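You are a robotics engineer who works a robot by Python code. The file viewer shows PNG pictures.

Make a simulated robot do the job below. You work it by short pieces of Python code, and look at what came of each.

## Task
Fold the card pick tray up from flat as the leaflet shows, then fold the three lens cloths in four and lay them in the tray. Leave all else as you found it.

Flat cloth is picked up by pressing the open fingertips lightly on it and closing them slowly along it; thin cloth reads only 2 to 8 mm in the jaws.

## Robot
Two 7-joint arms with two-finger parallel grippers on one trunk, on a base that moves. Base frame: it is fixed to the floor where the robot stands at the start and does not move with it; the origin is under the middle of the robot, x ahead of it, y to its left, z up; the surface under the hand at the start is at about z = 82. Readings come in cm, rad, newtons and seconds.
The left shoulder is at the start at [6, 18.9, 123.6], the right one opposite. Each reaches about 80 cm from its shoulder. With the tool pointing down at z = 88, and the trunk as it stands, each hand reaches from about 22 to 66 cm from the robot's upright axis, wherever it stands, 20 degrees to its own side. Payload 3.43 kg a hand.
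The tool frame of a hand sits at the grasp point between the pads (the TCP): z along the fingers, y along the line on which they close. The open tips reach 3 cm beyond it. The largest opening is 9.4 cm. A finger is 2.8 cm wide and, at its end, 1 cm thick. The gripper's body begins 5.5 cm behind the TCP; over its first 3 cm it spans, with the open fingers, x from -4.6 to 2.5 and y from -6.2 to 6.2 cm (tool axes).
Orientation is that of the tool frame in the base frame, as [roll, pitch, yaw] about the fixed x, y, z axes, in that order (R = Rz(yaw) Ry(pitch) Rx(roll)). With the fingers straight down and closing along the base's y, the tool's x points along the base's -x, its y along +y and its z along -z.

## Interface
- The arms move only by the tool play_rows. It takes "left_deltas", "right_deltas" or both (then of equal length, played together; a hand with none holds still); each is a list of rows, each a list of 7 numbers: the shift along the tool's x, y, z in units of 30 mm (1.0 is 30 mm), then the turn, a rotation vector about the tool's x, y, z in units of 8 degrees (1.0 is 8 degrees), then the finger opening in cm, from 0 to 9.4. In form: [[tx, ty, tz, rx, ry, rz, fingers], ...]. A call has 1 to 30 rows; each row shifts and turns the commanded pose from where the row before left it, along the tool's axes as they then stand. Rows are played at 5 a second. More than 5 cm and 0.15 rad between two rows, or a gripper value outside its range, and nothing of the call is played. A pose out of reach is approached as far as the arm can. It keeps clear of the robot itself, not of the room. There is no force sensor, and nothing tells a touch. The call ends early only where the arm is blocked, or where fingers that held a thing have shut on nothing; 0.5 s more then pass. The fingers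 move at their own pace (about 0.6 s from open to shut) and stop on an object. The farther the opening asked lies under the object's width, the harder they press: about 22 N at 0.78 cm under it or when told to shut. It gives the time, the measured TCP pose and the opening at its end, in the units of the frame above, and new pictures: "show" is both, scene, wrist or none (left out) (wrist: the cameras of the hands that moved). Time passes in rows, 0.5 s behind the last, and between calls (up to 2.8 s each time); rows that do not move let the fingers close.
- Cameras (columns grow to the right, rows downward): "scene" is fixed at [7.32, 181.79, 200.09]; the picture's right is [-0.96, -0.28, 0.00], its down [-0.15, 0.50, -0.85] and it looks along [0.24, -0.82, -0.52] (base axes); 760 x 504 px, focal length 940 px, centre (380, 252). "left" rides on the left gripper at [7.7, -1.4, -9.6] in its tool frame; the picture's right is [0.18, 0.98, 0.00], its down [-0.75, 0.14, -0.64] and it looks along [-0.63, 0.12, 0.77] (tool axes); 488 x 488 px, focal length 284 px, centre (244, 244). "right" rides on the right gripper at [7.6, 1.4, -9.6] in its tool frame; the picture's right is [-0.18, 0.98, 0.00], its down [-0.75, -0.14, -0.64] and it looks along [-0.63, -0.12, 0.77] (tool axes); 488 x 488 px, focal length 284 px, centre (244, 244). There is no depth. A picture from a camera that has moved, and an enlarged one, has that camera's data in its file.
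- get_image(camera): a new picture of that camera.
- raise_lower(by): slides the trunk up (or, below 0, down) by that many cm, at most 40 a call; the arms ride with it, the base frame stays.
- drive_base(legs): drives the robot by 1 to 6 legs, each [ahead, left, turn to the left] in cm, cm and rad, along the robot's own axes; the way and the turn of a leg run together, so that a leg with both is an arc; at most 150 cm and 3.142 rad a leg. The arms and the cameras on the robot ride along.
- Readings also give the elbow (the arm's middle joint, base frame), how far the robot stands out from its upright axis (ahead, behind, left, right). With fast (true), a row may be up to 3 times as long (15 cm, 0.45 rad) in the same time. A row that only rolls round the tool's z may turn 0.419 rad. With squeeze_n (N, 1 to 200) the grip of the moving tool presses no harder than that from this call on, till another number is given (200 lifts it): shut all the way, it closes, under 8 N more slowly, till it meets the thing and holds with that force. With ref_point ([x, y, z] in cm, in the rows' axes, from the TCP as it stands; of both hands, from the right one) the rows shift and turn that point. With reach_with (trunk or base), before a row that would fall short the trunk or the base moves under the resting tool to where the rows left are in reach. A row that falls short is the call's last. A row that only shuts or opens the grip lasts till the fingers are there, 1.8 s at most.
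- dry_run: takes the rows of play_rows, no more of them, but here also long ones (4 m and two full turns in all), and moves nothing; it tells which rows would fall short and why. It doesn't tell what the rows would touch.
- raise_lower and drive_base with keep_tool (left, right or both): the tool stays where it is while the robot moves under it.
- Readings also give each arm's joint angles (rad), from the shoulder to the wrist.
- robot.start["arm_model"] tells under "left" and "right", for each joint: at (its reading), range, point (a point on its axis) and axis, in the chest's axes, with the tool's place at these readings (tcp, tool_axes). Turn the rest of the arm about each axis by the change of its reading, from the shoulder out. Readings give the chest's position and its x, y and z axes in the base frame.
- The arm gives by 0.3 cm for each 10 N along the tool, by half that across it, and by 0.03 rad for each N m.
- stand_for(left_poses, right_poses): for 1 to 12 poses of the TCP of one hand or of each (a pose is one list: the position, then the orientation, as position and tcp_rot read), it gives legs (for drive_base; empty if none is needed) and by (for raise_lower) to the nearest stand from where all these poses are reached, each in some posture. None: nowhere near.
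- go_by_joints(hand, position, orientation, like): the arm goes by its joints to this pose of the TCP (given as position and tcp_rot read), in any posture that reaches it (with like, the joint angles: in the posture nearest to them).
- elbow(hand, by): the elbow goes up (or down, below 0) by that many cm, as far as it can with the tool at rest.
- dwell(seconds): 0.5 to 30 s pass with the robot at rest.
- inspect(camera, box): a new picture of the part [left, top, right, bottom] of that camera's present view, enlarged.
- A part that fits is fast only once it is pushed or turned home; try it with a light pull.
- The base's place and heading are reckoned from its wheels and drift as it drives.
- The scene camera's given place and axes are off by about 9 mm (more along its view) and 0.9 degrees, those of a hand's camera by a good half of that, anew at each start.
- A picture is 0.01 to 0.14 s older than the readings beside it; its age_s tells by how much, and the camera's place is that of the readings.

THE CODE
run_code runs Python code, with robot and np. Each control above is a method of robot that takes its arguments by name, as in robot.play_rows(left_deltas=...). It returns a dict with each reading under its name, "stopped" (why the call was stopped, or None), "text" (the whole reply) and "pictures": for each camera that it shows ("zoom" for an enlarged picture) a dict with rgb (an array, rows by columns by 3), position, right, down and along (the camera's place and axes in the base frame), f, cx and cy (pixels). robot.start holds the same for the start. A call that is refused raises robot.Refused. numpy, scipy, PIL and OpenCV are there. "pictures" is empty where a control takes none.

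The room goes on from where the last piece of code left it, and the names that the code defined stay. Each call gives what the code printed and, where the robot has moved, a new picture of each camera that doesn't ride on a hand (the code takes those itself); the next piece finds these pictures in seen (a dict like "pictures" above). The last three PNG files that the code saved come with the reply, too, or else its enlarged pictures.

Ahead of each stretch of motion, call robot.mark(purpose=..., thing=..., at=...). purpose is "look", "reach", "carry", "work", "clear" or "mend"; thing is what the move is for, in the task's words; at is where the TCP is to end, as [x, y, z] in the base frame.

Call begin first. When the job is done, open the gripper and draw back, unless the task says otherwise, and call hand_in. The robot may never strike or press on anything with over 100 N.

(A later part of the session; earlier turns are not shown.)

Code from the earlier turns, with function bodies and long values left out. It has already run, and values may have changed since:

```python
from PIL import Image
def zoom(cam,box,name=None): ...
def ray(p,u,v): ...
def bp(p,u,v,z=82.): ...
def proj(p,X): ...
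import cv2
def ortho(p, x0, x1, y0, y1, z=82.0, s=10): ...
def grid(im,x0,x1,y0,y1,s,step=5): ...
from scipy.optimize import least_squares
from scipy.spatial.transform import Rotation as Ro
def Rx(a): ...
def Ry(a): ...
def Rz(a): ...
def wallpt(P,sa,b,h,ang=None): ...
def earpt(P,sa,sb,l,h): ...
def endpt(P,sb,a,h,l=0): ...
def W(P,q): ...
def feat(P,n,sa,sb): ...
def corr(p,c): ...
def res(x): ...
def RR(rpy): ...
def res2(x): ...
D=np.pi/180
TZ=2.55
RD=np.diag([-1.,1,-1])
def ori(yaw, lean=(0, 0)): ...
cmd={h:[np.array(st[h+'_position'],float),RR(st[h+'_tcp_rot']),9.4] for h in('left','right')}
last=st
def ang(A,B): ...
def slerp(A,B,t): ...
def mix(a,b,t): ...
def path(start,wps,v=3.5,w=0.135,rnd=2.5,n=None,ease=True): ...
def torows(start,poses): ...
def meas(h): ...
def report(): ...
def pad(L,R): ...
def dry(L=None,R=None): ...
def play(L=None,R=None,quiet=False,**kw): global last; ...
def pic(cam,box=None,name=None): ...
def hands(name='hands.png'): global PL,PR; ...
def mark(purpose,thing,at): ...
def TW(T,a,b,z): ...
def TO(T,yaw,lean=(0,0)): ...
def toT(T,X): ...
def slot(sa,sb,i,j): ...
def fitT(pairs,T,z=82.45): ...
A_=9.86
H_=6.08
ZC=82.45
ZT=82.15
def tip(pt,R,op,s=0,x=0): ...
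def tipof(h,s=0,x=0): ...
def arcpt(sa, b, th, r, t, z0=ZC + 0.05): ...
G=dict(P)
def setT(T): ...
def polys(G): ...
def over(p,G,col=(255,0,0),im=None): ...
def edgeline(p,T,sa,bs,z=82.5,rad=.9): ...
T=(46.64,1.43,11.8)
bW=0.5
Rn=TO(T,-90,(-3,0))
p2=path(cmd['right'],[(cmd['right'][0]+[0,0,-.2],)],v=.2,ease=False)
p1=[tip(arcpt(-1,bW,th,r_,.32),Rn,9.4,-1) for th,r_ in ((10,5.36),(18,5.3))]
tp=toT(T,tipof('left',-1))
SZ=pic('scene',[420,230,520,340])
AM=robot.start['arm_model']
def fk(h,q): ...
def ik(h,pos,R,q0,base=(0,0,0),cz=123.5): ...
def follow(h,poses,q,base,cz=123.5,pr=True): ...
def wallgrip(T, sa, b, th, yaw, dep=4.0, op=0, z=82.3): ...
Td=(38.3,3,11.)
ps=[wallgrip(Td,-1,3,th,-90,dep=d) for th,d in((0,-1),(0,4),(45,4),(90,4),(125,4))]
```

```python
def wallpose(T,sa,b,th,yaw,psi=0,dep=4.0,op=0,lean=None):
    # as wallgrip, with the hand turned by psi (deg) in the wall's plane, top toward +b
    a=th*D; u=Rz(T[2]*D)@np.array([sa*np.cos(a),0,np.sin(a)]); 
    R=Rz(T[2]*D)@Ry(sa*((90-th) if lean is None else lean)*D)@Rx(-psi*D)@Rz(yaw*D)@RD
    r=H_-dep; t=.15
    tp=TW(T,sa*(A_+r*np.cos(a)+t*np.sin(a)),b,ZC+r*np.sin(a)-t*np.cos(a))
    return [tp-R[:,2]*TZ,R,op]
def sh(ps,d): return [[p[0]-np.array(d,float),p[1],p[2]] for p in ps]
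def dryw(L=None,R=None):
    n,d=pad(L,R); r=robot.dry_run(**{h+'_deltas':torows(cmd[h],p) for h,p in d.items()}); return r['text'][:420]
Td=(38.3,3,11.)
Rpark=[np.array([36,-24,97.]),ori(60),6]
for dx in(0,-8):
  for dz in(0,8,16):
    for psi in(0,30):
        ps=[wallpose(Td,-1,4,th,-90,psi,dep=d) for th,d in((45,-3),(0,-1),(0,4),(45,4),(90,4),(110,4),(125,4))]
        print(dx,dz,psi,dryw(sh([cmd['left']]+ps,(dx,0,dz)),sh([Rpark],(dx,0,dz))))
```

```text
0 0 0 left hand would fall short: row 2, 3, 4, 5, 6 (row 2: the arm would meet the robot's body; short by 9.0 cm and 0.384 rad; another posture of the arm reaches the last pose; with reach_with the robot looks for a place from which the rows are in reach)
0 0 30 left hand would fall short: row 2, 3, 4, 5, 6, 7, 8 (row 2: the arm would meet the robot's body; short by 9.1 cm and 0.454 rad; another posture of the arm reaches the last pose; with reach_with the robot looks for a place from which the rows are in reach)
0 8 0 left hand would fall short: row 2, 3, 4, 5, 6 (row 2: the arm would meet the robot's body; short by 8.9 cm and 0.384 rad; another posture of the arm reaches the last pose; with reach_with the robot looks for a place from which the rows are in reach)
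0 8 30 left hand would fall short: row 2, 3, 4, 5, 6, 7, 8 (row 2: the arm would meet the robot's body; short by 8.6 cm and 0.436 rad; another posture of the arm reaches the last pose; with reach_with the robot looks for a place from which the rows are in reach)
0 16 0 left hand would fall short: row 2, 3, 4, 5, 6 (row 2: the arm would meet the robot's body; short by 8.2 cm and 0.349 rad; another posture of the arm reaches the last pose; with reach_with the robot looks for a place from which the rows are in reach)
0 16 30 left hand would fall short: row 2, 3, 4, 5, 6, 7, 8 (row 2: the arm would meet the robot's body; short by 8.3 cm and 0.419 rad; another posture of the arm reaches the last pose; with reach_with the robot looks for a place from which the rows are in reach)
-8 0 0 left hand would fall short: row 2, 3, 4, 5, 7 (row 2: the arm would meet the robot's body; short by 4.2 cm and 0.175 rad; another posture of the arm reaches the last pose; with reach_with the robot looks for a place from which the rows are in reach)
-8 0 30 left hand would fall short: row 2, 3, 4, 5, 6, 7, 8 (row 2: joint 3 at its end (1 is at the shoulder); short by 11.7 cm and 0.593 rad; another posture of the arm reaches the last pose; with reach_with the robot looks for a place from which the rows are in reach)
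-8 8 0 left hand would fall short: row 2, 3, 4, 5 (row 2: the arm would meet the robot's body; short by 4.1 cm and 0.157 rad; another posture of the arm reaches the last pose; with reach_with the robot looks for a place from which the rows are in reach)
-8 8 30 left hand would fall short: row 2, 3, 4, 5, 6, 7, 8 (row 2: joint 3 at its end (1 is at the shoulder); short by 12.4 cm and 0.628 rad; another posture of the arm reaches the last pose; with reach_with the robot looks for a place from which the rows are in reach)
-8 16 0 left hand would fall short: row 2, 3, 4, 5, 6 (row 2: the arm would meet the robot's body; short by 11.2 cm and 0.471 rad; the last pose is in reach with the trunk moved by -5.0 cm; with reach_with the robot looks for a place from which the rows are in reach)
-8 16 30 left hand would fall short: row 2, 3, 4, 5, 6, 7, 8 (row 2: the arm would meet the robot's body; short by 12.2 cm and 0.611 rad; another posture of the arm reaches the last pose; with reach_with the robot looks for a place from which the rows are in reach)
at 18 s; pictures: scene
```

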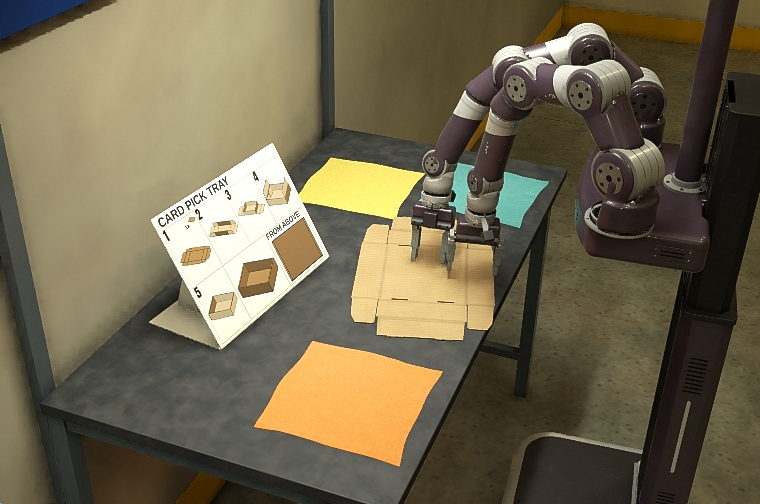

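```python
import re
for dx in(-12,-16,-20):
  for dy in(0,-10):
   for dz in(0,-6):
    for psi,b in((0,4),(0,9),(15,6)):
        ps=[wallpose(Td,-1,b,th,-90,psi,dep=d) for th,d in((70,2),(35,-1),(0,-1),(0,4),(45,4),(90,4),(110,4),(120,4))]
        print(dx,dy,dz,psi,b,dryw(sh(ps,(dx,dy,dz)),[Rpark])[:130].replace('left hand would fall short','L'))
```

```text
-12 0 0 0 4 L: row 2, 3, 4, 5, 6 (row 2: the arm would meet the robot's body; short by 1.8 cm and 0.192 rad; another 
-12 0 0 0 9 L: row 2, 3, 4, 5 (row 2: the arm would meet the robot's body; short by 2.0 cm and 0.227 rad; another pos
-12 0 0 15 6 L: row 2, 3, 4, 5 (row 2: the arm would meet the robot's body; short by 2.0 cm and 0.227 rad; another pos
-12 0 -6 0 4 L: row 2, 3, 4, 5, 6 (row 2: the arm would meet the robot's body; short by 1.9 cm and 0.209 rad; the last
-12 0 -6 0 9 L: row 2, 3, 4, 5, 6 (row 2: the arm would meet the robot's body; short by 2.2 cm and 0.244 rad; another 
-12 0 -6 15 6 L: row 2, 3, 4, 5 (row 2: the arm would meet the robot's body; short by 2.2 cm and 0.244 rad; another pos
-12 -10 0 0 4 L: row 2, 3, 4, 5 (row 2: joint 3, 6 at its end (1 is at the shoulder); short by 1.6 cm and 0.175 rad; an
-12 -10 0 0 9 L: row 2, 3, 4, 5, 7 (row 2: joint 3, 5, 6 at its end (1 is at the shoulder); short by 2.3 cm and 0.244 r
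-12 -10 0 15 6 L: row 2, 3, 4, 5 (row 2: the arm would meet the robot's body; short by 1.9 cm and 0.209 rad; another pos
-12 -10 -6 0 4 L: row 2, 3, 4, 5, 6 (row 2: the arm would meet the robot's body; short by 1.8 cm and 0.192 rad; the last
-12 -10 -6 0 9 L: row 2, 3, 4, 5 (row 2: the arm would meet the robot's body; short by 2.2 cm and 0.244 rad; another pos
-12 -10 -6 15 6 L: row 2, 3, 4, 5 (row 2: the arm would meet the robot's body; short by 2.2 cm and 0.244 rad; another pos
-16 0 0 0 4 L: row 3, 4, 5, 6, 8 (row 3: joint 3, 6 at its end (1 is at the shoulder); short by 5.9 cm and 0.628 rad;
-16 0 0 0 9 L: row 2, 3, 4, 5, 6, 8 (row 2: joint 3, 6 at its end (1 is at the shoulder); short by 0.5 cm and 0.052 r
-16 0 0 15 6 L: row 3 (row 3: the arm would meet the robot's body; short by 2.3 cm and 0.244 rad; another posture of t
-16 0 -6 0 4 L: row 3, 4, 5, 8 (row 3: the arm would meet the robot's body; short by 5.9 cm and 0.646 rad; no clear po
-16 0 -6 0 9 L: row 2, 3, 4, 5, 8 (row 2: joint 3 at its end (1 is at the shoulder); short by 0.5 cm and 0.052 rad; no
-16 0 -6 15 6 L: row 2, 3, 4, 5 (row 2: the arm would meet the robot's body; short by 0.5 cm and 0.052 rad; another pos
-16 -10 0 0 4 L: row 2, 3, 4, 5, 6, 8 (row 2: joint 3, 6 at its end (1 is at the shoulder); short by 1.1 cm and 0.122 r
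-16 -10 0 0 9 L: row 2, 3, 4, 5, 6, 8 (row 2: joint 3, 6 at its end (1 is at the shoulder); short by 1.6 cm and 0.175 r
-16 -10 0 15 6 every row is in reach
-16 -10 -6 0 4 L: row 2, 3, 4, 5, 8 (row 2: joint 3, 6 at its end (1 is at the shoulder); short by 0.6 cm and 0.07 rad; 
-16 -10 -6 0 9 L: row 2, 3, 4, 5, 6, 8 (row 2: joint 3, 6 at its end (1 is at the shoulder); short by 1.1 cm and 0.122 r
-16 -10 -6 15 6 L: row 2, 3, 4, 5 (row 2: the arm would meet the robot's body; short by 0.5 cm and 0.052 rad; another pos
-20 0 0 0 4 L: row 3, 4, 5, 8 (row 3: joint 3, 6 at its end (1 is at the shoulder); short by 5.3 cm and 0.559 rad; no
-20 0 0 0 9 L: row 3, 4, 5, 8 (row 3: joint 3, 6 at its end (1 is at the shoulder); short by 5.9 cm and 0.628 rad; no
-20 0 0 15 6 every row is in reach
-20 0 -6 0 4 L: row 3, 4, 5, 8 (row 3: joint 3, 6 at its end (1 is at the shoulder); short by 5.2 cm and 0.541 rad; no
-20 0 -6 0 9 L: row 3, 4, 5, 6, 8 (row 3: joint 3, 6 at its end (1 is at the shoulder); short by 5.6 cm and 0.593 rad;
-20 0 -6 15 6 L: row 3 (row 3: the arm would meet the robot's body; short by 0.6 cm and 0.07 rad; another posture of th
-20 -10 0 0 4 L: row 2, 3, 4, 5, 8 (row 2: joint 3, 6 at its end (1 is at the shoulder); short by 0.5 cm and 0.052 rad;
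-20 -10 0 0 9 L: row 2, 3, 4, 5, 8 (row 2: joint 3, 6 at its end (1 is at the shoulder); short by 1.0 cm and 0.105 rad;
-20 -10 0 15 6 every row is in reach
-20 -10 -6 0 4 L: row 3, 4, 5, 6, 8 (row 3: joint 3, 6 at its end (1 is at the shoulder); short by 5.9 cm and 0.628 rad;
-20 -10 -6 0 9 L: row 2, 3, 4, 5, 6, 8 (row 2: joint 3, 6 at its end (1 is at the shoulder); short by 0.5 cm and 0.052 r
-20 -10 -6 15 6 every row is in reach
at 18 s; pictures: scene
```

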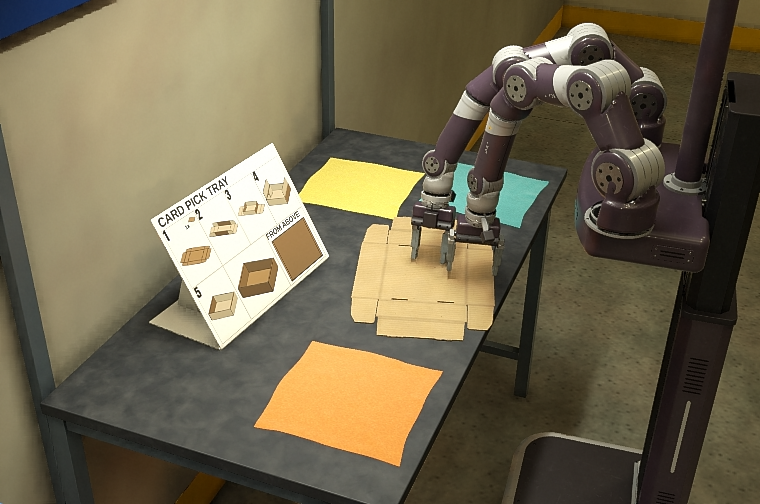

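```python
def tiltT(p,T,phi,piv=-A_):
    # turn a pose with the tray about its near crease, far side up by phi
    c=TW(T,piv,0,ZT); Q=Rz(T[2]*D)@Ry(-phi*D)@Rz(-T[2]*D); return [c+Q@(p[0]-c),Q@p[1],p[2]]
for yaw in(-90,90):
  for psi in (15,):
    ps=[[np.array([12,8,95.]),ori(yaw,(0,10)),3]]+[wallpose(Td,-1,4,th,yaw,psi,dep=d) for th,d in((60,-3),(30,-2),(0,-1),(0,4),(45,4),(70,4),(90,4),(110,4),(120,4),(90,4))]
    print(yaw,psi,dryw(sh(ps,(-20,0,0)),[Rpark]))
    q=follow('left',ps,np.array([-.4,.6,.7,1.6,.5,-.3,-1.7 if yaw<0 else 1.4]),(-20,0,0))
    ps2=[wallpose((40,2,y),-1,4,90,yaw,psi) for y in(10,-20,-50,-80)]; ps2+=[tiltT(ps2[-1],(40,2,-80),f) for f in(20,45)]
    follow('left',ps2,q,(-3,0,0))
```

```text
-90 15 left hand would fall short: row 2, 3, 4, 5, 6, 7, 10 (row 2: joint 3 at its end (1 is at the shoulder); short by 5.0 cm and 0.262 rad; another posture of the arm reaches the last pose; with reach_with the robot looks for a place from which the rows are in reach)
  [12.  8. 95.] q [-0.27  0.16  1.08  1.71  0.87  0.22 -2.15] err 0.00 elbow [23.77 13.86 17.59] wrist [31.99 11.57 -8.31]
  [21.94  4.57 92.37] q [-0.41  0.37  1.12  1.56  0.13 -0.49 -1.17] err 0.00 elbow [25.84 10.2  12.65] wrist [ 31.2    7.89 -13.98]
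  [18.7   3.94 87.59] q [-0.72  0.86  1.14  1.46  0.54 -1.33 -1.24] err 0.00 elbow [24.72  2.48  0.77] wrist [ 20.85   5.88 -26.01]
  [18.36  3.87 82.3 ] q [-0.85  1.57  0.89  1.    0.8  -1.79 -1.35] err 0.00 elbow [ 21.24   1.5  -14.41] wrist [ 17.91   5.31 -41.2 ]
  [23.27  4.83 82.3 ] q [-0.64  1.59  0.79  1.01  0.58 -1.78 -1.44] err 0.00 elbow [ 25.35   4.34 -14.12] wrist [ 22.82   6.26 -41.21]
  [24.47  5.06 85.56] q [-0.44  0.99  0.72  1.64  0.23 -1.02 -1.25] err 0.00 elbow [31.61  6.69  3.24] wrist [ 29.71   7.6  -23.95]
  [26.07  5.37 86.67] q [-0.29  0.9   0.55  1.62 -0.22 -0.36 -0.91] err 0.00 elbow [33.22 10.81  8.5 ] wrist [ 38.4    9.29 -18.23]
  [27.58  5.66 86.99] q [-0.19  1.13  0.14  1.59 -2.21 -0.3   1.06] err 0.00 elbow [35.8  12.99  8.26] wrist [ 46.56  10.87 -16.71]
  [29.12  5.96 86.77] q [-0.13  1.29  0.19  1.07 -2.68 -0.9   1.59] err 0.00 elbow [36.94 14.8   2.4 ] wrist [ 54.75  12.46 -18.12]
  [29.83  6.1  86.46] q [-0.11  1.47  0.22  0.65 -2.72 -1.26  1.72] err 0.00 elbow [36.79 15.54 -3.6 ] wrist [ 58.53  13.2  -19.89]
  [27.58  5.66 86.99] q [-0.19  0.83  0.78  1.12 -2.47 -0.39  1.33] err 0.00 elbow [32.76 13.58  6.65] wrist [ 46.57  10.87 -16.71]
  [29.33  4.85 86.99] q [-0.33  0.21  1.56  1.17 -1.88 -0.24  0.84] err 0.00 elbow [23.   12.96  9.07] wrist [ 31.41  10.08 -16.71]
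  [32.19  9.8  86.99] q [-0.13  0.48  1.18  1.28 -2.33 -0.36  0.57] err 0.00 elbow [28.48 15.91  9.18] wrist [ 37.    14.79 -16.71]
  [37.14 12.66 86.99] q [-0.07  0.73  0.89  1.18 -2.79 -0.56  0.45] err 0.00 elbow [31.99 16.97  7.66] wrist [ 44.2   16.08 -16.71]
  [42.85 12.67 86.99] q [-0.08  1.34 -0.21  1.65 -2.84 -0.59 -0.  ] err 2.26 elbow [37.04 16.46  7.27] wrist [ 49.8   15.48 -16.81]
  [42.56 14.29 86.65] q [ 0.07  1.2   0.16  1.42 -2.55 -0.69 -0.46] err 0.00 elbow [36.78 21.01  5.8 ] wrist [ 49.62  21.88 -18.25]
  [42.26 16.   85.47] q [ 0.27  1.28  0.37  1.12 -2.27 -1.03 -0.93] err 0.00 elbow [35.46 27.19 -0.11] wrist [ 48.06  30.71 -24.03]
90 15 left hand would fall short: row 2, 3, 4, 5, 6, 7, 10 (row 2: joint 3, 5 at its end (1 is at the shoulder); short by 2.7 cm and 0.14 rad; another posture of the arm reaches the last pose; with reach_with the robot looks for a place from which the rows are in reach)
  [12.  8. 95.] q [-0.27  0.16  1.08  1.71  0.88  0.22  0.98] err 0.00 elbow [23.84 13.83 17.61] wrist [32.01 11.56 -8.31]
  [21.94  4.57 92.37] q [-0.41  0.37  1.12  1.57  0.13 -0.49  1.97] err 0.00 elbow [25.89 10.18 12.67] wrist [ 31.22   7.88 -13.97]
  [18.7   3.94 87.59] q [-0.72  0.86  1.14  1.47  0.54 -1.33  1.9 ] err 0.00 elbow [24.74  2.45  0.77] wrist [ 20.85   5.87 -26.  ]
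  [18.36  3.87 82.3 ] q [-0.85  1.57  0.88  1.    0.8  -1.79  1.8 ] err 0.00 elbow [ 21.25   1.47 -14.4 ] wrist [ 17.91   5.3  -41.19]
  [23.27  4.83 82.3 ] q [-0.64  1.59  0.79  1.01  0.59 -1.78  1.71] err 0.00 elbow [ 25.36   4.33 -14.11] wrist [ 22.82   6.25 -41.19]
  [24.47  5.06 85.56] q [-0.44  0.99  0.72  1.64  0.23 -1.02  1.89] err 0.00 elbow [31.61  6.68  3.25] wrist [ 29.72   7.6  -23.94]
  [26.07  5.37 86.67] q [-0.29  0.9   0.55  1.62 -0.22 -0.36  2.23] err 0.00 elbow [33.22 10.81  8.51] wrist [ 38.42   9.28 -18.22]
  [27.58  5.66 86.99] q [-0.22  1.29 -0.21  1.95 -0.99 -0.22  2.98] err 3.20 elbow [35.89 12.09  9.12] wrist [ 42.5  10.6 -17.3]
  [29.12  5.96 86.77] q [-0.2   1.31 -0.22  1.96 -0.97 -0.25  2.98] err 10.14 elbow [36.21 12.71  8.47] wrist [ 41.93  11.56 -18.17]
  [29.83  6.1  86.46] q [-0.19  1.32 -0.22  1.97 -0.97 -0.27  2.98] err 13.58 elbow [36.39 13.02  8.01] wrist [ 41.61  12.02 -18.74]
  [27.58  5.66 86.99] q [-0.22  1.29 -0.21  1.95 -0.99 -0.22  2.98] err 3.20 elbow [35.89 12.09  9.12] wrist [ 42.5  10.6 -17.3]
  [29.33  4.85 86.99] q [-0.33  0.98  0.29  2.09 -0.61 -0.41  2.66] err 0.00 elbow [33.55  9.33 10.47] wrist [ 31.42  10.07 -16.7 ]
  [32.19  9.8  86.99] q [-0.13  1.03  0.19  1.99 -1.55 -0.26  2.9 ] err 0.00 elbow [35.24 15.01 10.51] wrist [ 37.01  14.78 -16.7 ]
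  [37.14 12.66 86.99] q [-0.05  1.26 -0.21  2.03 -2.23 -0.28  2.98] err 2.13 elbow [36.38 17.39  9.87] wrist [ 41.74  17.13 -16.86]
  [42.85 12.67 86.99] q [-0.05  1.33 -0.21  1.69 -2.77 -0.54  2.98] err 3.35 elbow [37.01 17.27  7.62] wrist [ 49.    16.66 -16.86]
  [42.56 14.29 86.65] q [ 0.07  1.21  0.14  1.43 -2.55 -0.69  2.68] err 0.00 elbow [36.83 21.    5.83] wrist [ 49.61  21.87 -18.24]
  [42.26 16.   85.47] q [ 0.27  1.29  0.36  1.13 -2.27 -1.02  2.21] err 0.00 elbow [35.51 27.2  -0.07] wrist [ 48.06  30.7  -24.02]
at 18 s; pictures: scene
```

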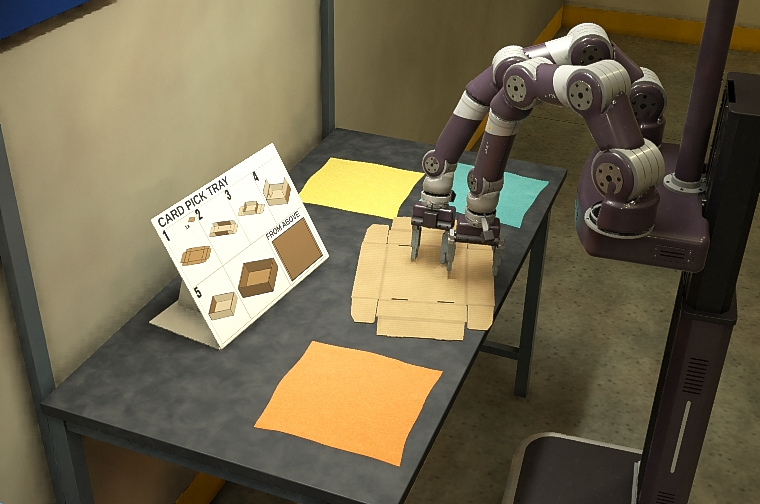

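```python
tgt=cmd['right'][0]+[-8.6,1.5,0]; tgt[2]=84.95
mark('carry','card pick tray',tgt)
pR=path(cmd['right'],[(np.r_[cmd['right'][0][:2],84.95],)],v=.4,ease=False)
pR+=[pR[-1]]+path(pR[-1],[(tgt,)],v=1.5)
pL=path(cmd['left'],[(cmd['left'][0]+[-2,3,4],),((33,12,94),TO(T,-90,(-8,8)),4.)],n=8)
dry(pL,pR); play(pL,pR); hands()
Image.fromarray(grid(ortho(pic('scene',[340,190,540,370]),15,65,-35,38,z=82.45,s=12),15,65,-35,38,12)).save('o1.png')
```

```text
10 rows: every row is in reach
left at [32.94 12.02 94.11] meas-cmd [-0.06  0.02  0.11] rot err deg [-0.11  0.03  0.23] open 4.02 q [-0.2   0.24  0.97  1.91 -0.42 -0.18 -0.75]
right at [38.45 -3.07 85.39] meas-cmd [ 0.05 -0.07  0.44] rot err deg [-0.33 -0.03  0.09] open 5.94 q [-0.32  0.57  1.19  1.11  0.93  0.3  -2.15]
t 20.2 chest [0.15, 0.03, 123.53]
at 20 s; pictures: scene, hands.png, o1.png
```

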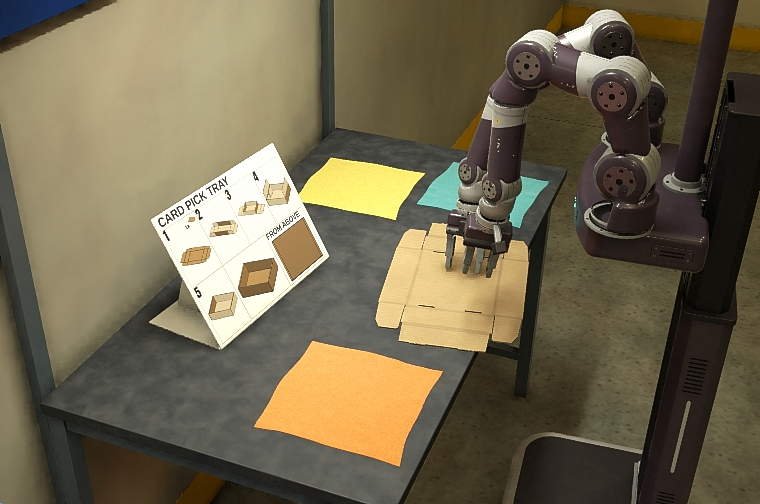

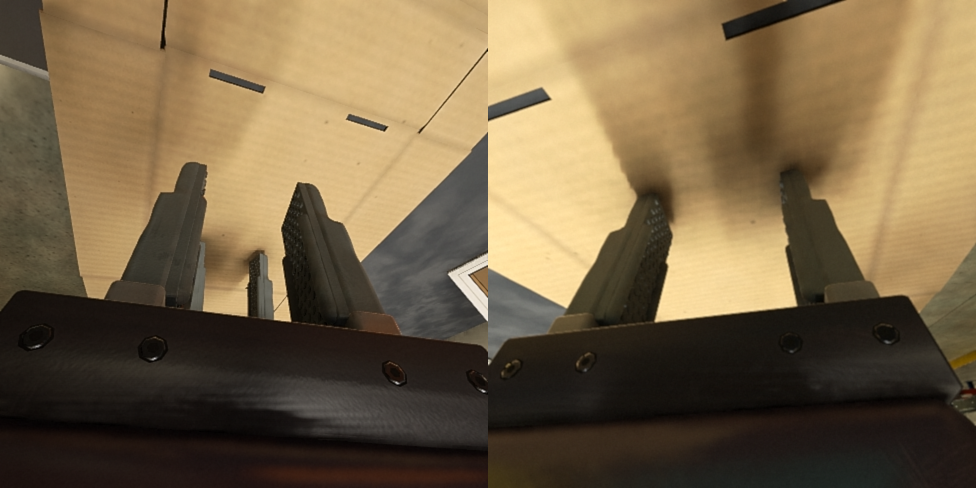

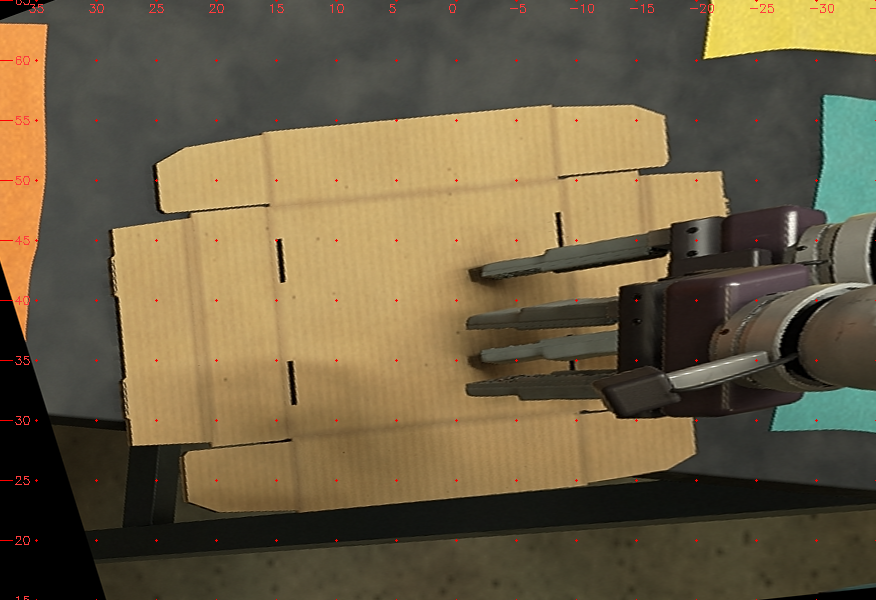

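```python
T=fitT([(PL,(211,69),slot(-1,1,1,1)),(PL,(266,87),slot(-1,1,0,1)),(PL,(262.5,94),slot(-1,1,0,0)),(PL,(208.5,77),slot(-1,1,1,0)),(PL,(349,114),slot(1,1,0,1)),(PL,(388.5,126),slot(1,1,1,1)),(PL,(384,131.5),slot(1,1,1,0)),(PL,(346,120),slot(1,1,0,0))],(39,2.7,5.5)); setT(T)
tg=np.array([40,-14,96.])
mark('clear','card pick tray',tg)
play(R=path(cmd['right'],[(cmd['right'][0]+[0,0,3],),(tg,TO(T,90,(0,-8)))]),quiet=True)
pre=wallpose(T,-1,5.5,0,-90,20,dep=-2.0,op=3.)
mark('reach','near side wall of the tray',pre[0])
def resync(hs=('left','right')):
    for h in hs:
        m=meas(h); cmd[h]=[m[0]-[-.06,0,.1],m[1],cmd[h][2]]
def drive(legs,**kw):
    global last
    r=robot.drive_base(legs=legs,**kw); last=r; print(r['stopped'],r['robot x, y, heading'],r['stands out']); return r
def base(): return tuple(last['robot x, y, heading'])
drive([[-20,0,0]]); resync(); report()
qpre,e=ik('left',pre[0],pre[1],np.array([-.85,1.57,.89,1.,.8,-1.79,-1.35]),base()); print(qpre,e)
pL=path(cmd['left'],[(pre[0]+[-1,1,6],slerp(cmd['left'][1],pre[1],.7),3.),pre],rnd=4)
dry(pL)
```

```text
T [39.12  2.6   5.45] res [ 0.08  0.05  0.08  0.03  0.02 -0.03  0.04 -0.02 -0.01 -0.   -0.11  0.03 -0.14 -0.02  0.04 -0.03]
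None [-20.32, 0.1, -0.006] [46.0, 23.0, 27.0, 26.0]
left at [12.52 11.95 94.06] meas-cmd [-0.06  0.    0.1 ] rot err deg [0. 0. 0.] open 4.02 q [-0.2   0.24  1.01  1.88 -0.42 -0.18 -0.74]
right at [ 19.42 -14.15  96.09] meas-cmd [-0.06  0.    0.1 ] rot err deg [0. 0. 0.] open 6.0 q [-0.06  0.34  0.92  1.53  0.38  0.39 -1.96]
t 24.2 chest [-20.29, 0.12, 123.92]
[-0.48  1.6   0.9   1.07  0.26 -1.99 -1.46] 0.00034049379736297505
12 rows: every row is in reach
at 24 s; pictures: scene
```

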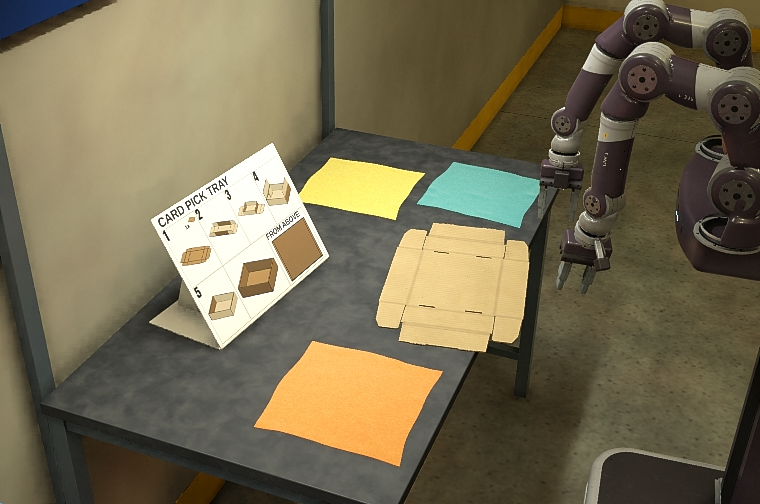

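```python
seq=[wallpose(T,-1,5.5,th,-90,20,dep=3.6) for th in(0,20,40,60,75,90,105,120,130,90)]
print(dryw(pL+seq))
play(pL); hands(); SZ=pic('scene',[420,220,600,360],'s.png')
```

```text
left hand would fall short: row 21 (row 21: the arm is stretched; short by 0.6 cm and 0.105 rad; another posture of the arm reaches the last pose; with reach_with the robot looks for a place from which the rows are in reach)
STOPPED stopped in row 12 (right hand): the arm was blocked; the commanded pose is now the measured one time_s: 27.1
left_position: [18.21, 7.12, 83.08]
left_tcp_rot: [1.611, 0.011, 1.332]
left_opening: 3.1
left_joint angles: [-0.501, 1.349, 1.428, 0.62, 0.274, -1.778, -1.492]
left_elbow: [1.3, 10.31, 111.0]
right_position: [19.34, -14.19, 96.11]
right_tcp_rot: [-3.141, 0.14, -1.478]
right_opening: 6.0
right_joint angles: [-0.058, 0.353, 0.864, 1.576, 0.384, 0.379, -1.97]
right_elbow: [6.89, -17.6, 140.69]
left joints allow a turn about the tool's z of: [1.396, 0.0]
trunk travel left (down, up): [-80.8, 18.2]
robot x, y, heading: [-20.31, 0.1, -0.006]
stands out: [46.0, 23.0, 28.0, 26.0]
chest position: [-20.32, 0.07, 123.57]
chest axes: [[1.0, -0.0053, -0.0014], [0.0053, 1.0, 0.0004], [0.0014, -0.0004, 1.0]]
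stopped in row 12 (right hand): the arm was blocked; the commanded pose is now the measured one
left at [18.21  7.12 83.08] meas-cmd [-0.06  0.1   0.78] rot err deg [-0.05  2.39  0.86] open 3.1 q [-0.5   1.35  1.43  0.62  0.27 -1.78 -1.49]
right at [ 19.34 -14.19  96.11] meas-cmd [-0.14 -0.04  0.12] rot err deg [0. 0. 0.] open 6.0 q [-0.06  0.35  0.86  1.58  0.38  0.38 -1.97]
t 27.1 chest [-20.32, 0.07, 123.57]
at 27 s; pictures: scene, hands.png, s.png
```

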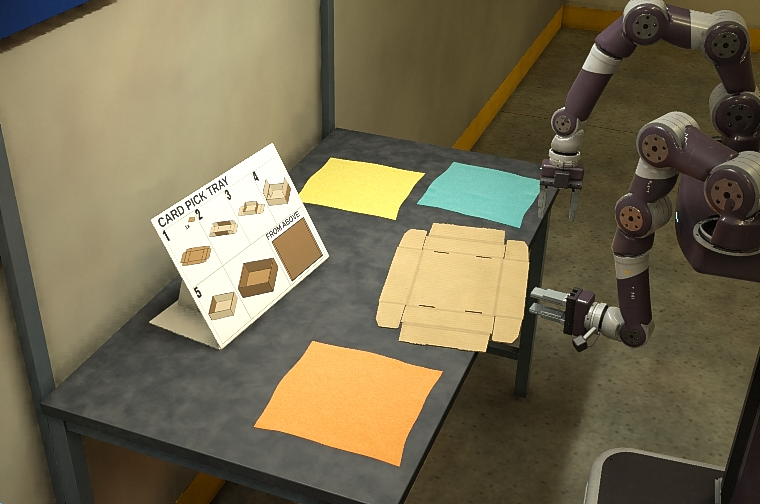

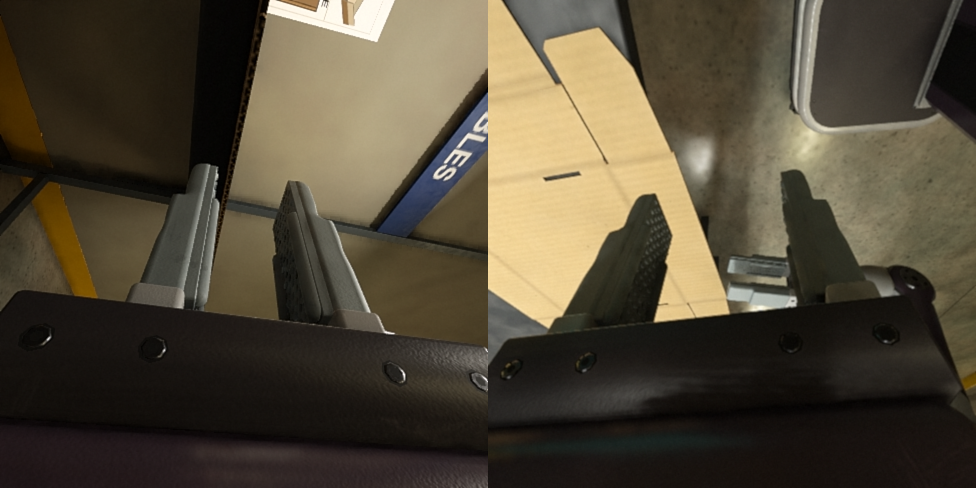

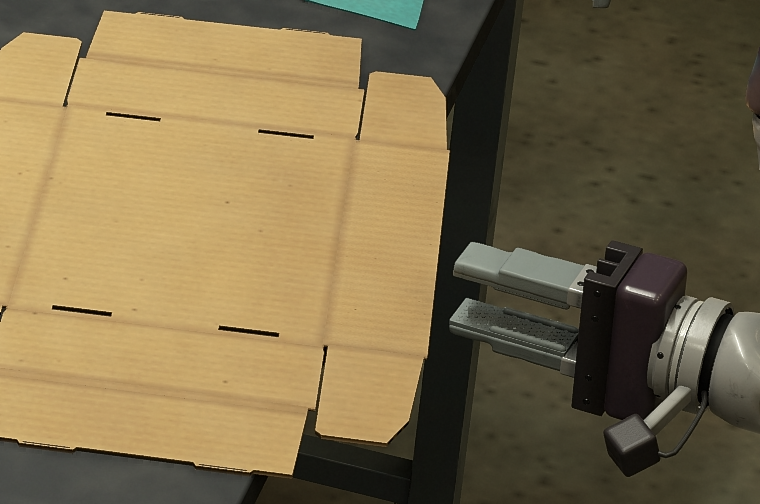

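```python
def sync_exact():
    for h in('left','right'):
        m=meas(h); cmd[h]=[m[0].copy(),m[1],cmd[h][2]]
sync_exact()
e=[TW(T,-15.94,b,z) for b in(8,5,0,-10) for z in(82.15,82.45)]
im=PL['rgb'].copy()
for uv in proj(PL,np.array(e)): cv2.circle(im,tuple(int(round(x)) for x in uv),1,(0,255,0),-1)
Image.fromarray(cv2.resize(im[:300,150:350],None,fx=3,fy=3,interpolation=cv2.INTER_CUBIC)).save('h.png')
Image.fromarray(over(SZ,G)).save('s.png')
g0=wallpose(T,-1,5.5,0,-90,20,dep=3.6,op=2.2)
p1=path(cmd['left'],[wallpose(T,-1,5.7,0,-90,20,dep=-.6,op=3.),g0],v=1.6,rnd=1)
print(dryw(p1+seq[:-2]))
```

```text
every row is in reach
at 27 s; pictures: scene, h.png, s.png
```

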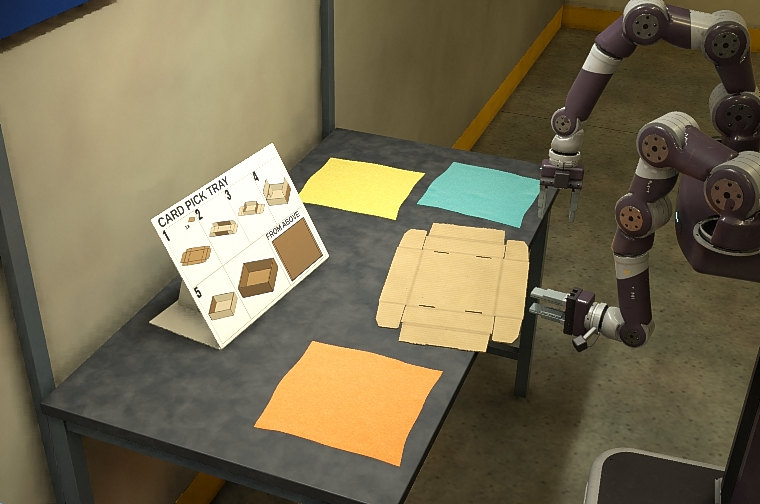

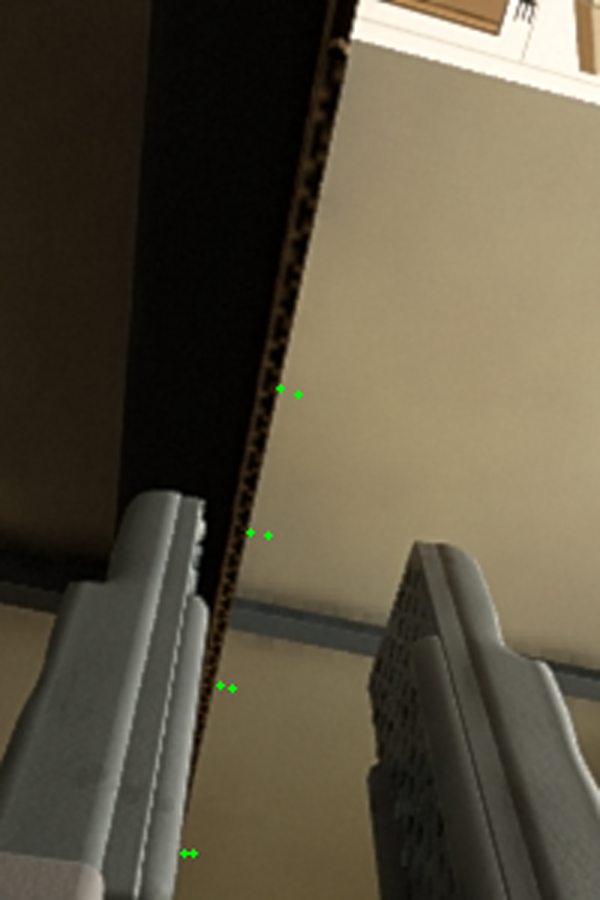

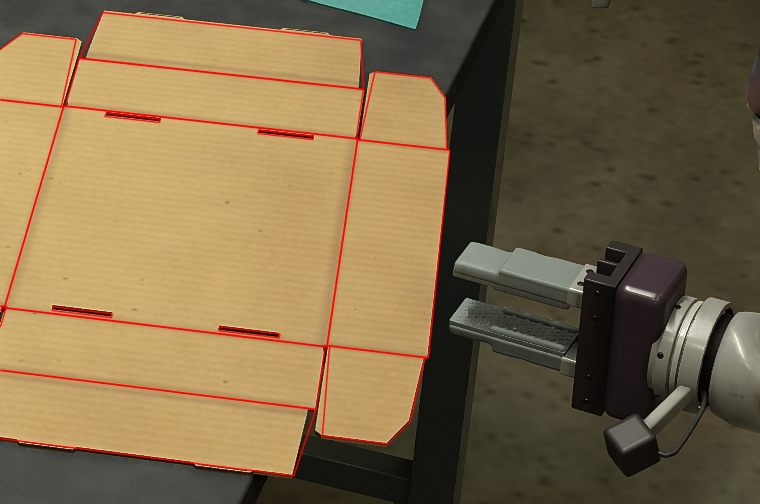

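```python
m=meas('left')
print([proj(SZ,m[0]+m[1]@[sx*1.4,sy*(m[2]/2+o),TZ]) for sx in(1,-1) for sy,o in((1,.8),(-1,0))])
def wp(th,dep=3.6,op=0,b=5.5):
    p=wallpose(T,-1,b,th,-90,20,dep=dep,op=op); p[0]=p[0]+[0,0,-.38*max(0,1-th/90)]; return p
p1=path(cmd['left'],[wp(0,-.6,3.,5.7),wp(0,3.6,2.)],v=1.6,rnd=1)
if play(p1+[p1[-1]],quiet=True):
    play([wp(0)])
hands(); SZ=pic('scene',[420,220,600,360]);Image.fromarray(over(SZ,G)).save('s.png')
```

```text
[array([461.84, 274.15]), array([458.08, 327.19]), array([479.08, 251.91]), array([475.19, 304.65])]
left at [23.87  7.5  81.95] meas-cmd [ 0.03 -0.05  0.03] rot err deg [-0.05 -0.21  0.24] open 0.66 q [-0.33  1.47  1.26  0.52  0.09 -1.69 -1.56]
right at [ 19.35 -14.18  96.11] meas-cmd [0.01 0.01 0.  ] rot err deg [0. 0. 0.] open 6.0 q [-0.06  0.35  0.87  1.58  0.38  0.38 -1.97]
t 29.3 chest [-20.29, 0.09, 123.57]
at 29 s; pictures: scene, hands.png, s.png
```

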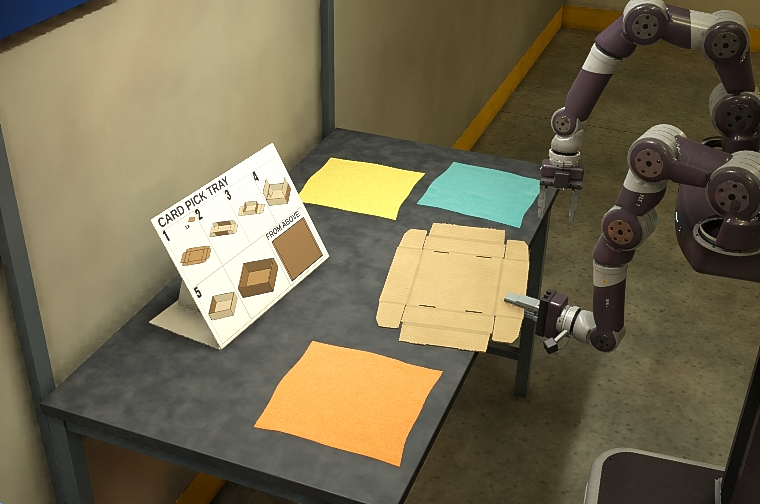

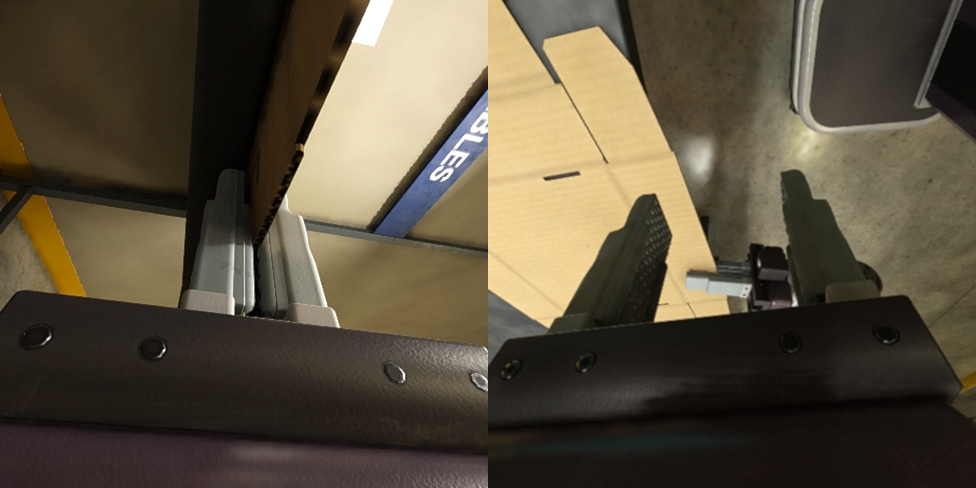

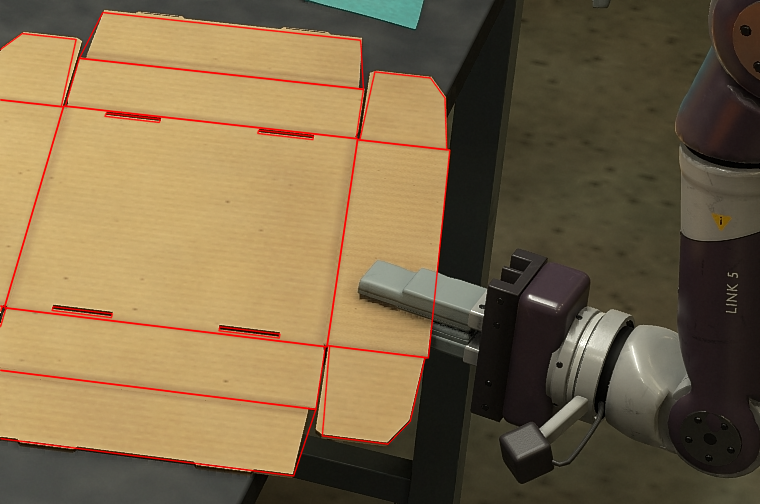

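```python
def wp(th,dep=3.6,op=0,b=5.5):
    p=wallpose(T,-1,b,th,-90,20,dep=dep,op=op); p[0]=p[0]+[0,0,-.38+.1*min(1,th/90)]; return p
mark('work','near side wall of the tray',wp(90)[0])
p1=[wp(th) for th in (0,0,3,9,16,23,30,37,44,51,57,60)]
play(p1); hands(); SZ=pic('scene',[370,200,570,360]);Image.fromarray(over(SZ,dict(G,wN=60*D))).save('s.png')
```

```text
left at [26.19  7.77 86.38] meas-cmd [0.05 0.   0.1 ] rot err deg [ 0.19 -0.22 -0.1 ] open 0.69 q [-0.17  0.63  1.16  1.25 -0.42 -0.52 -0.97]
right at [ 19.35 -14.16  96.11] meas-cmd [0.01 0.03 0.  ] rot err deg [0. 0. 0.] open 6.0 q [-0.06  0.35  0.87  1.58  0.38  0.38 -1.97]
t 32.1 chest [-20.29, 0.1, 123.57]
at 32 s; pictures: scene, hands.png, s.png
```

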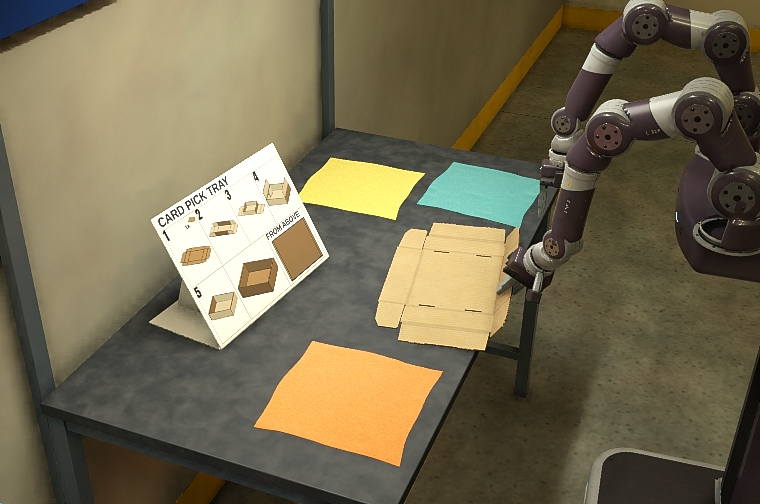

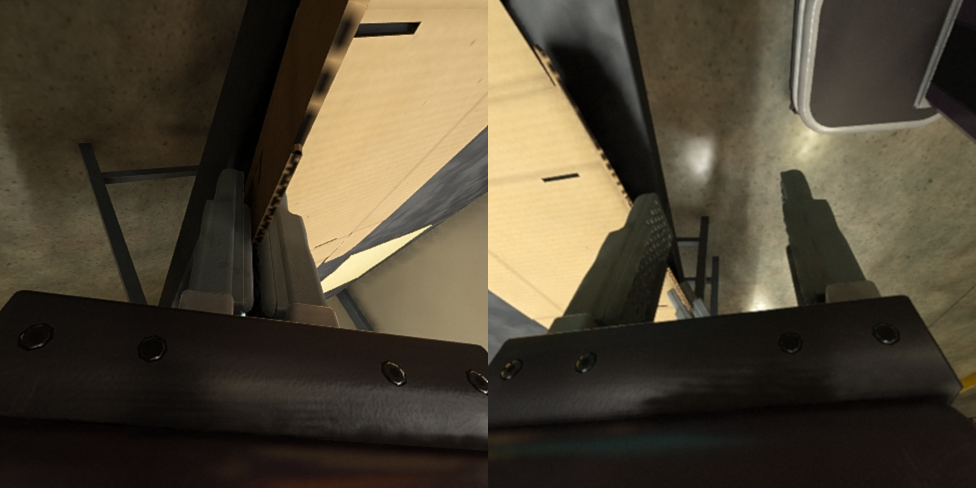

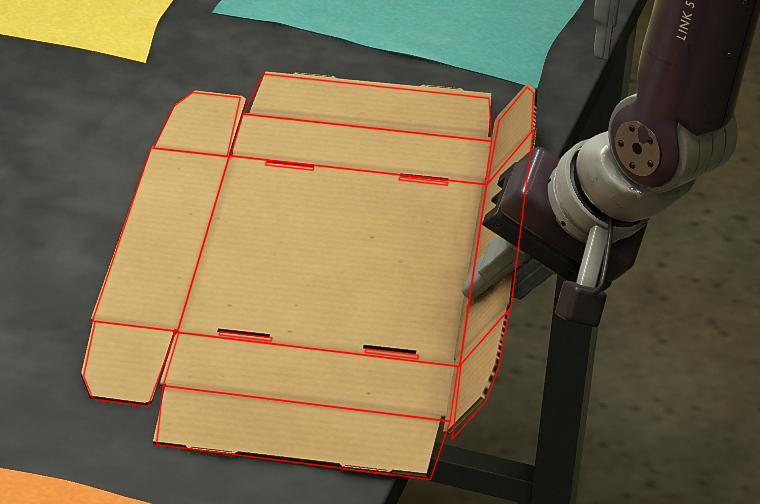

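```python
p1=[wp(th) for th in (64,71,78,85,92,99,106,111,113,113,109,102,95,90,88)]
for p in p1: p[0]=p[0]+[0,0,-.1]
dry(p1); play(p1); hands(); SZ=pic('scene',[370,200,570,360]);Image.fromarray(over(SZ,dict(G,wN=88*D))).save('s.png')
```

```text
15 rows: every row is in reach
left at [28.45  7.98 86.99] meas-cmd [0.07 0.   0.05] rot err deg [ 0.43 -0.42  0.04] open 0.66 q [-0.1   1.19  0.04  1.65 -2.   -0.36  0.66]
right at [ 19.35 -14.16  96.12] meas-cmd [0.01 0.03 0.01] rot err deg [0. 0. 0.] open 6.0 q [-0.06  0.35  0.87  1.58  0.39  0.38 -1.97]
t 35.5 chest [-20.24, 0.11, 123.55]
at 36 s; pictures: scene, hands.png, s.png
```

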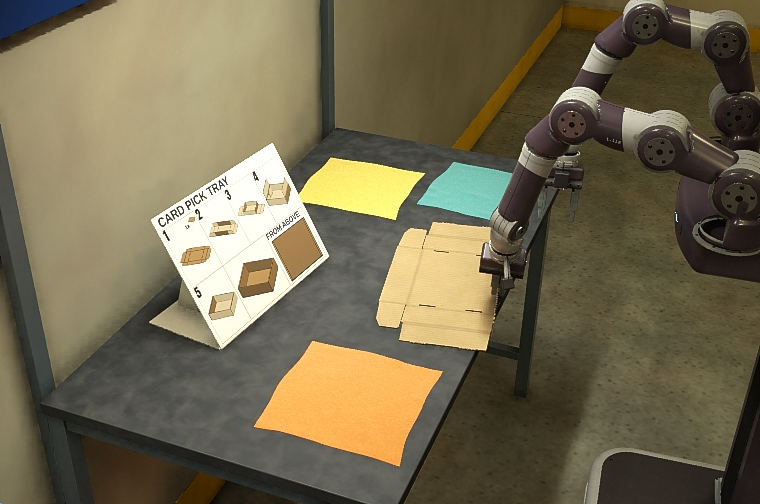

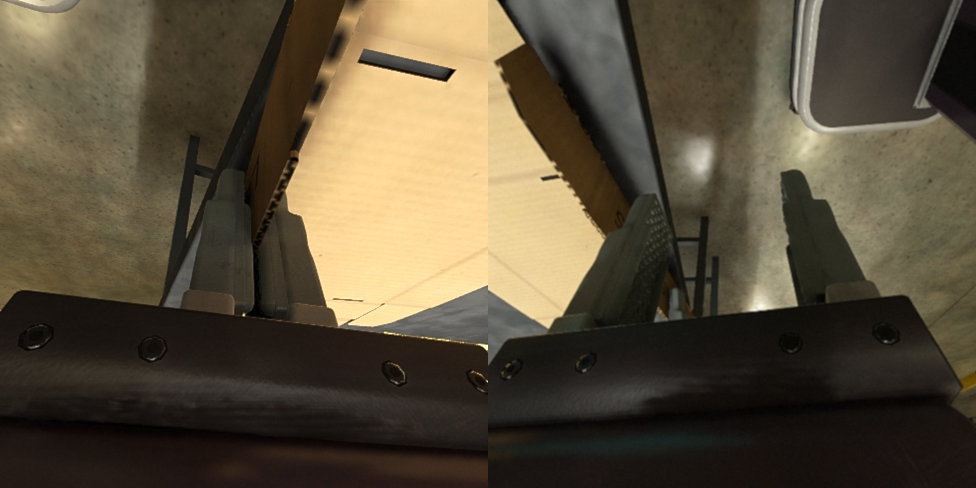

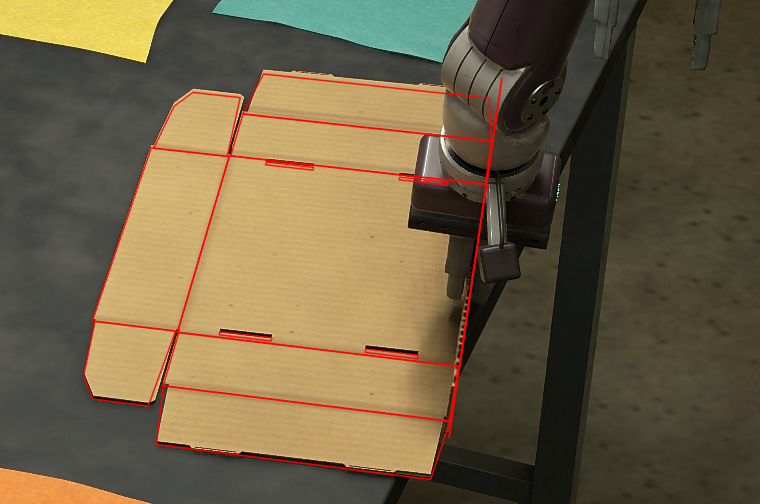

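```python
tg=cmd['left'][0]+[0,0,6]
mark('carry','card pick tray',tg)
play(path(cmd['left'],[(tg,)],v=2)); hands(); SZ=pic('scene',[370,190,570,350]);Image.fromarray(over(SZ,dict(G,wN=88*D))).save('s.png')
```

```text
left at [28.39  7.98 92.94] meas-cmd [0.01 0.   0.  ] rot err deg [ 0.3  -0.22  0.08] open 0.66 q [-0.1   1.04 -0.01  1.77 -2.15 -0.4   0.83]
right at [ 19.36 -14.16  96.11] meas-cmd [0.02 0.03 0.  ] rot err deg [0. 0. 0.] open 6.0 q [-0.06  0.35  0.87  1.58  0.39  0.38 -1.97]
t 36.8 chest [-20.23, 0.12, 123.55]
at 37 s; pictures: scene, hands.png, s.png
```

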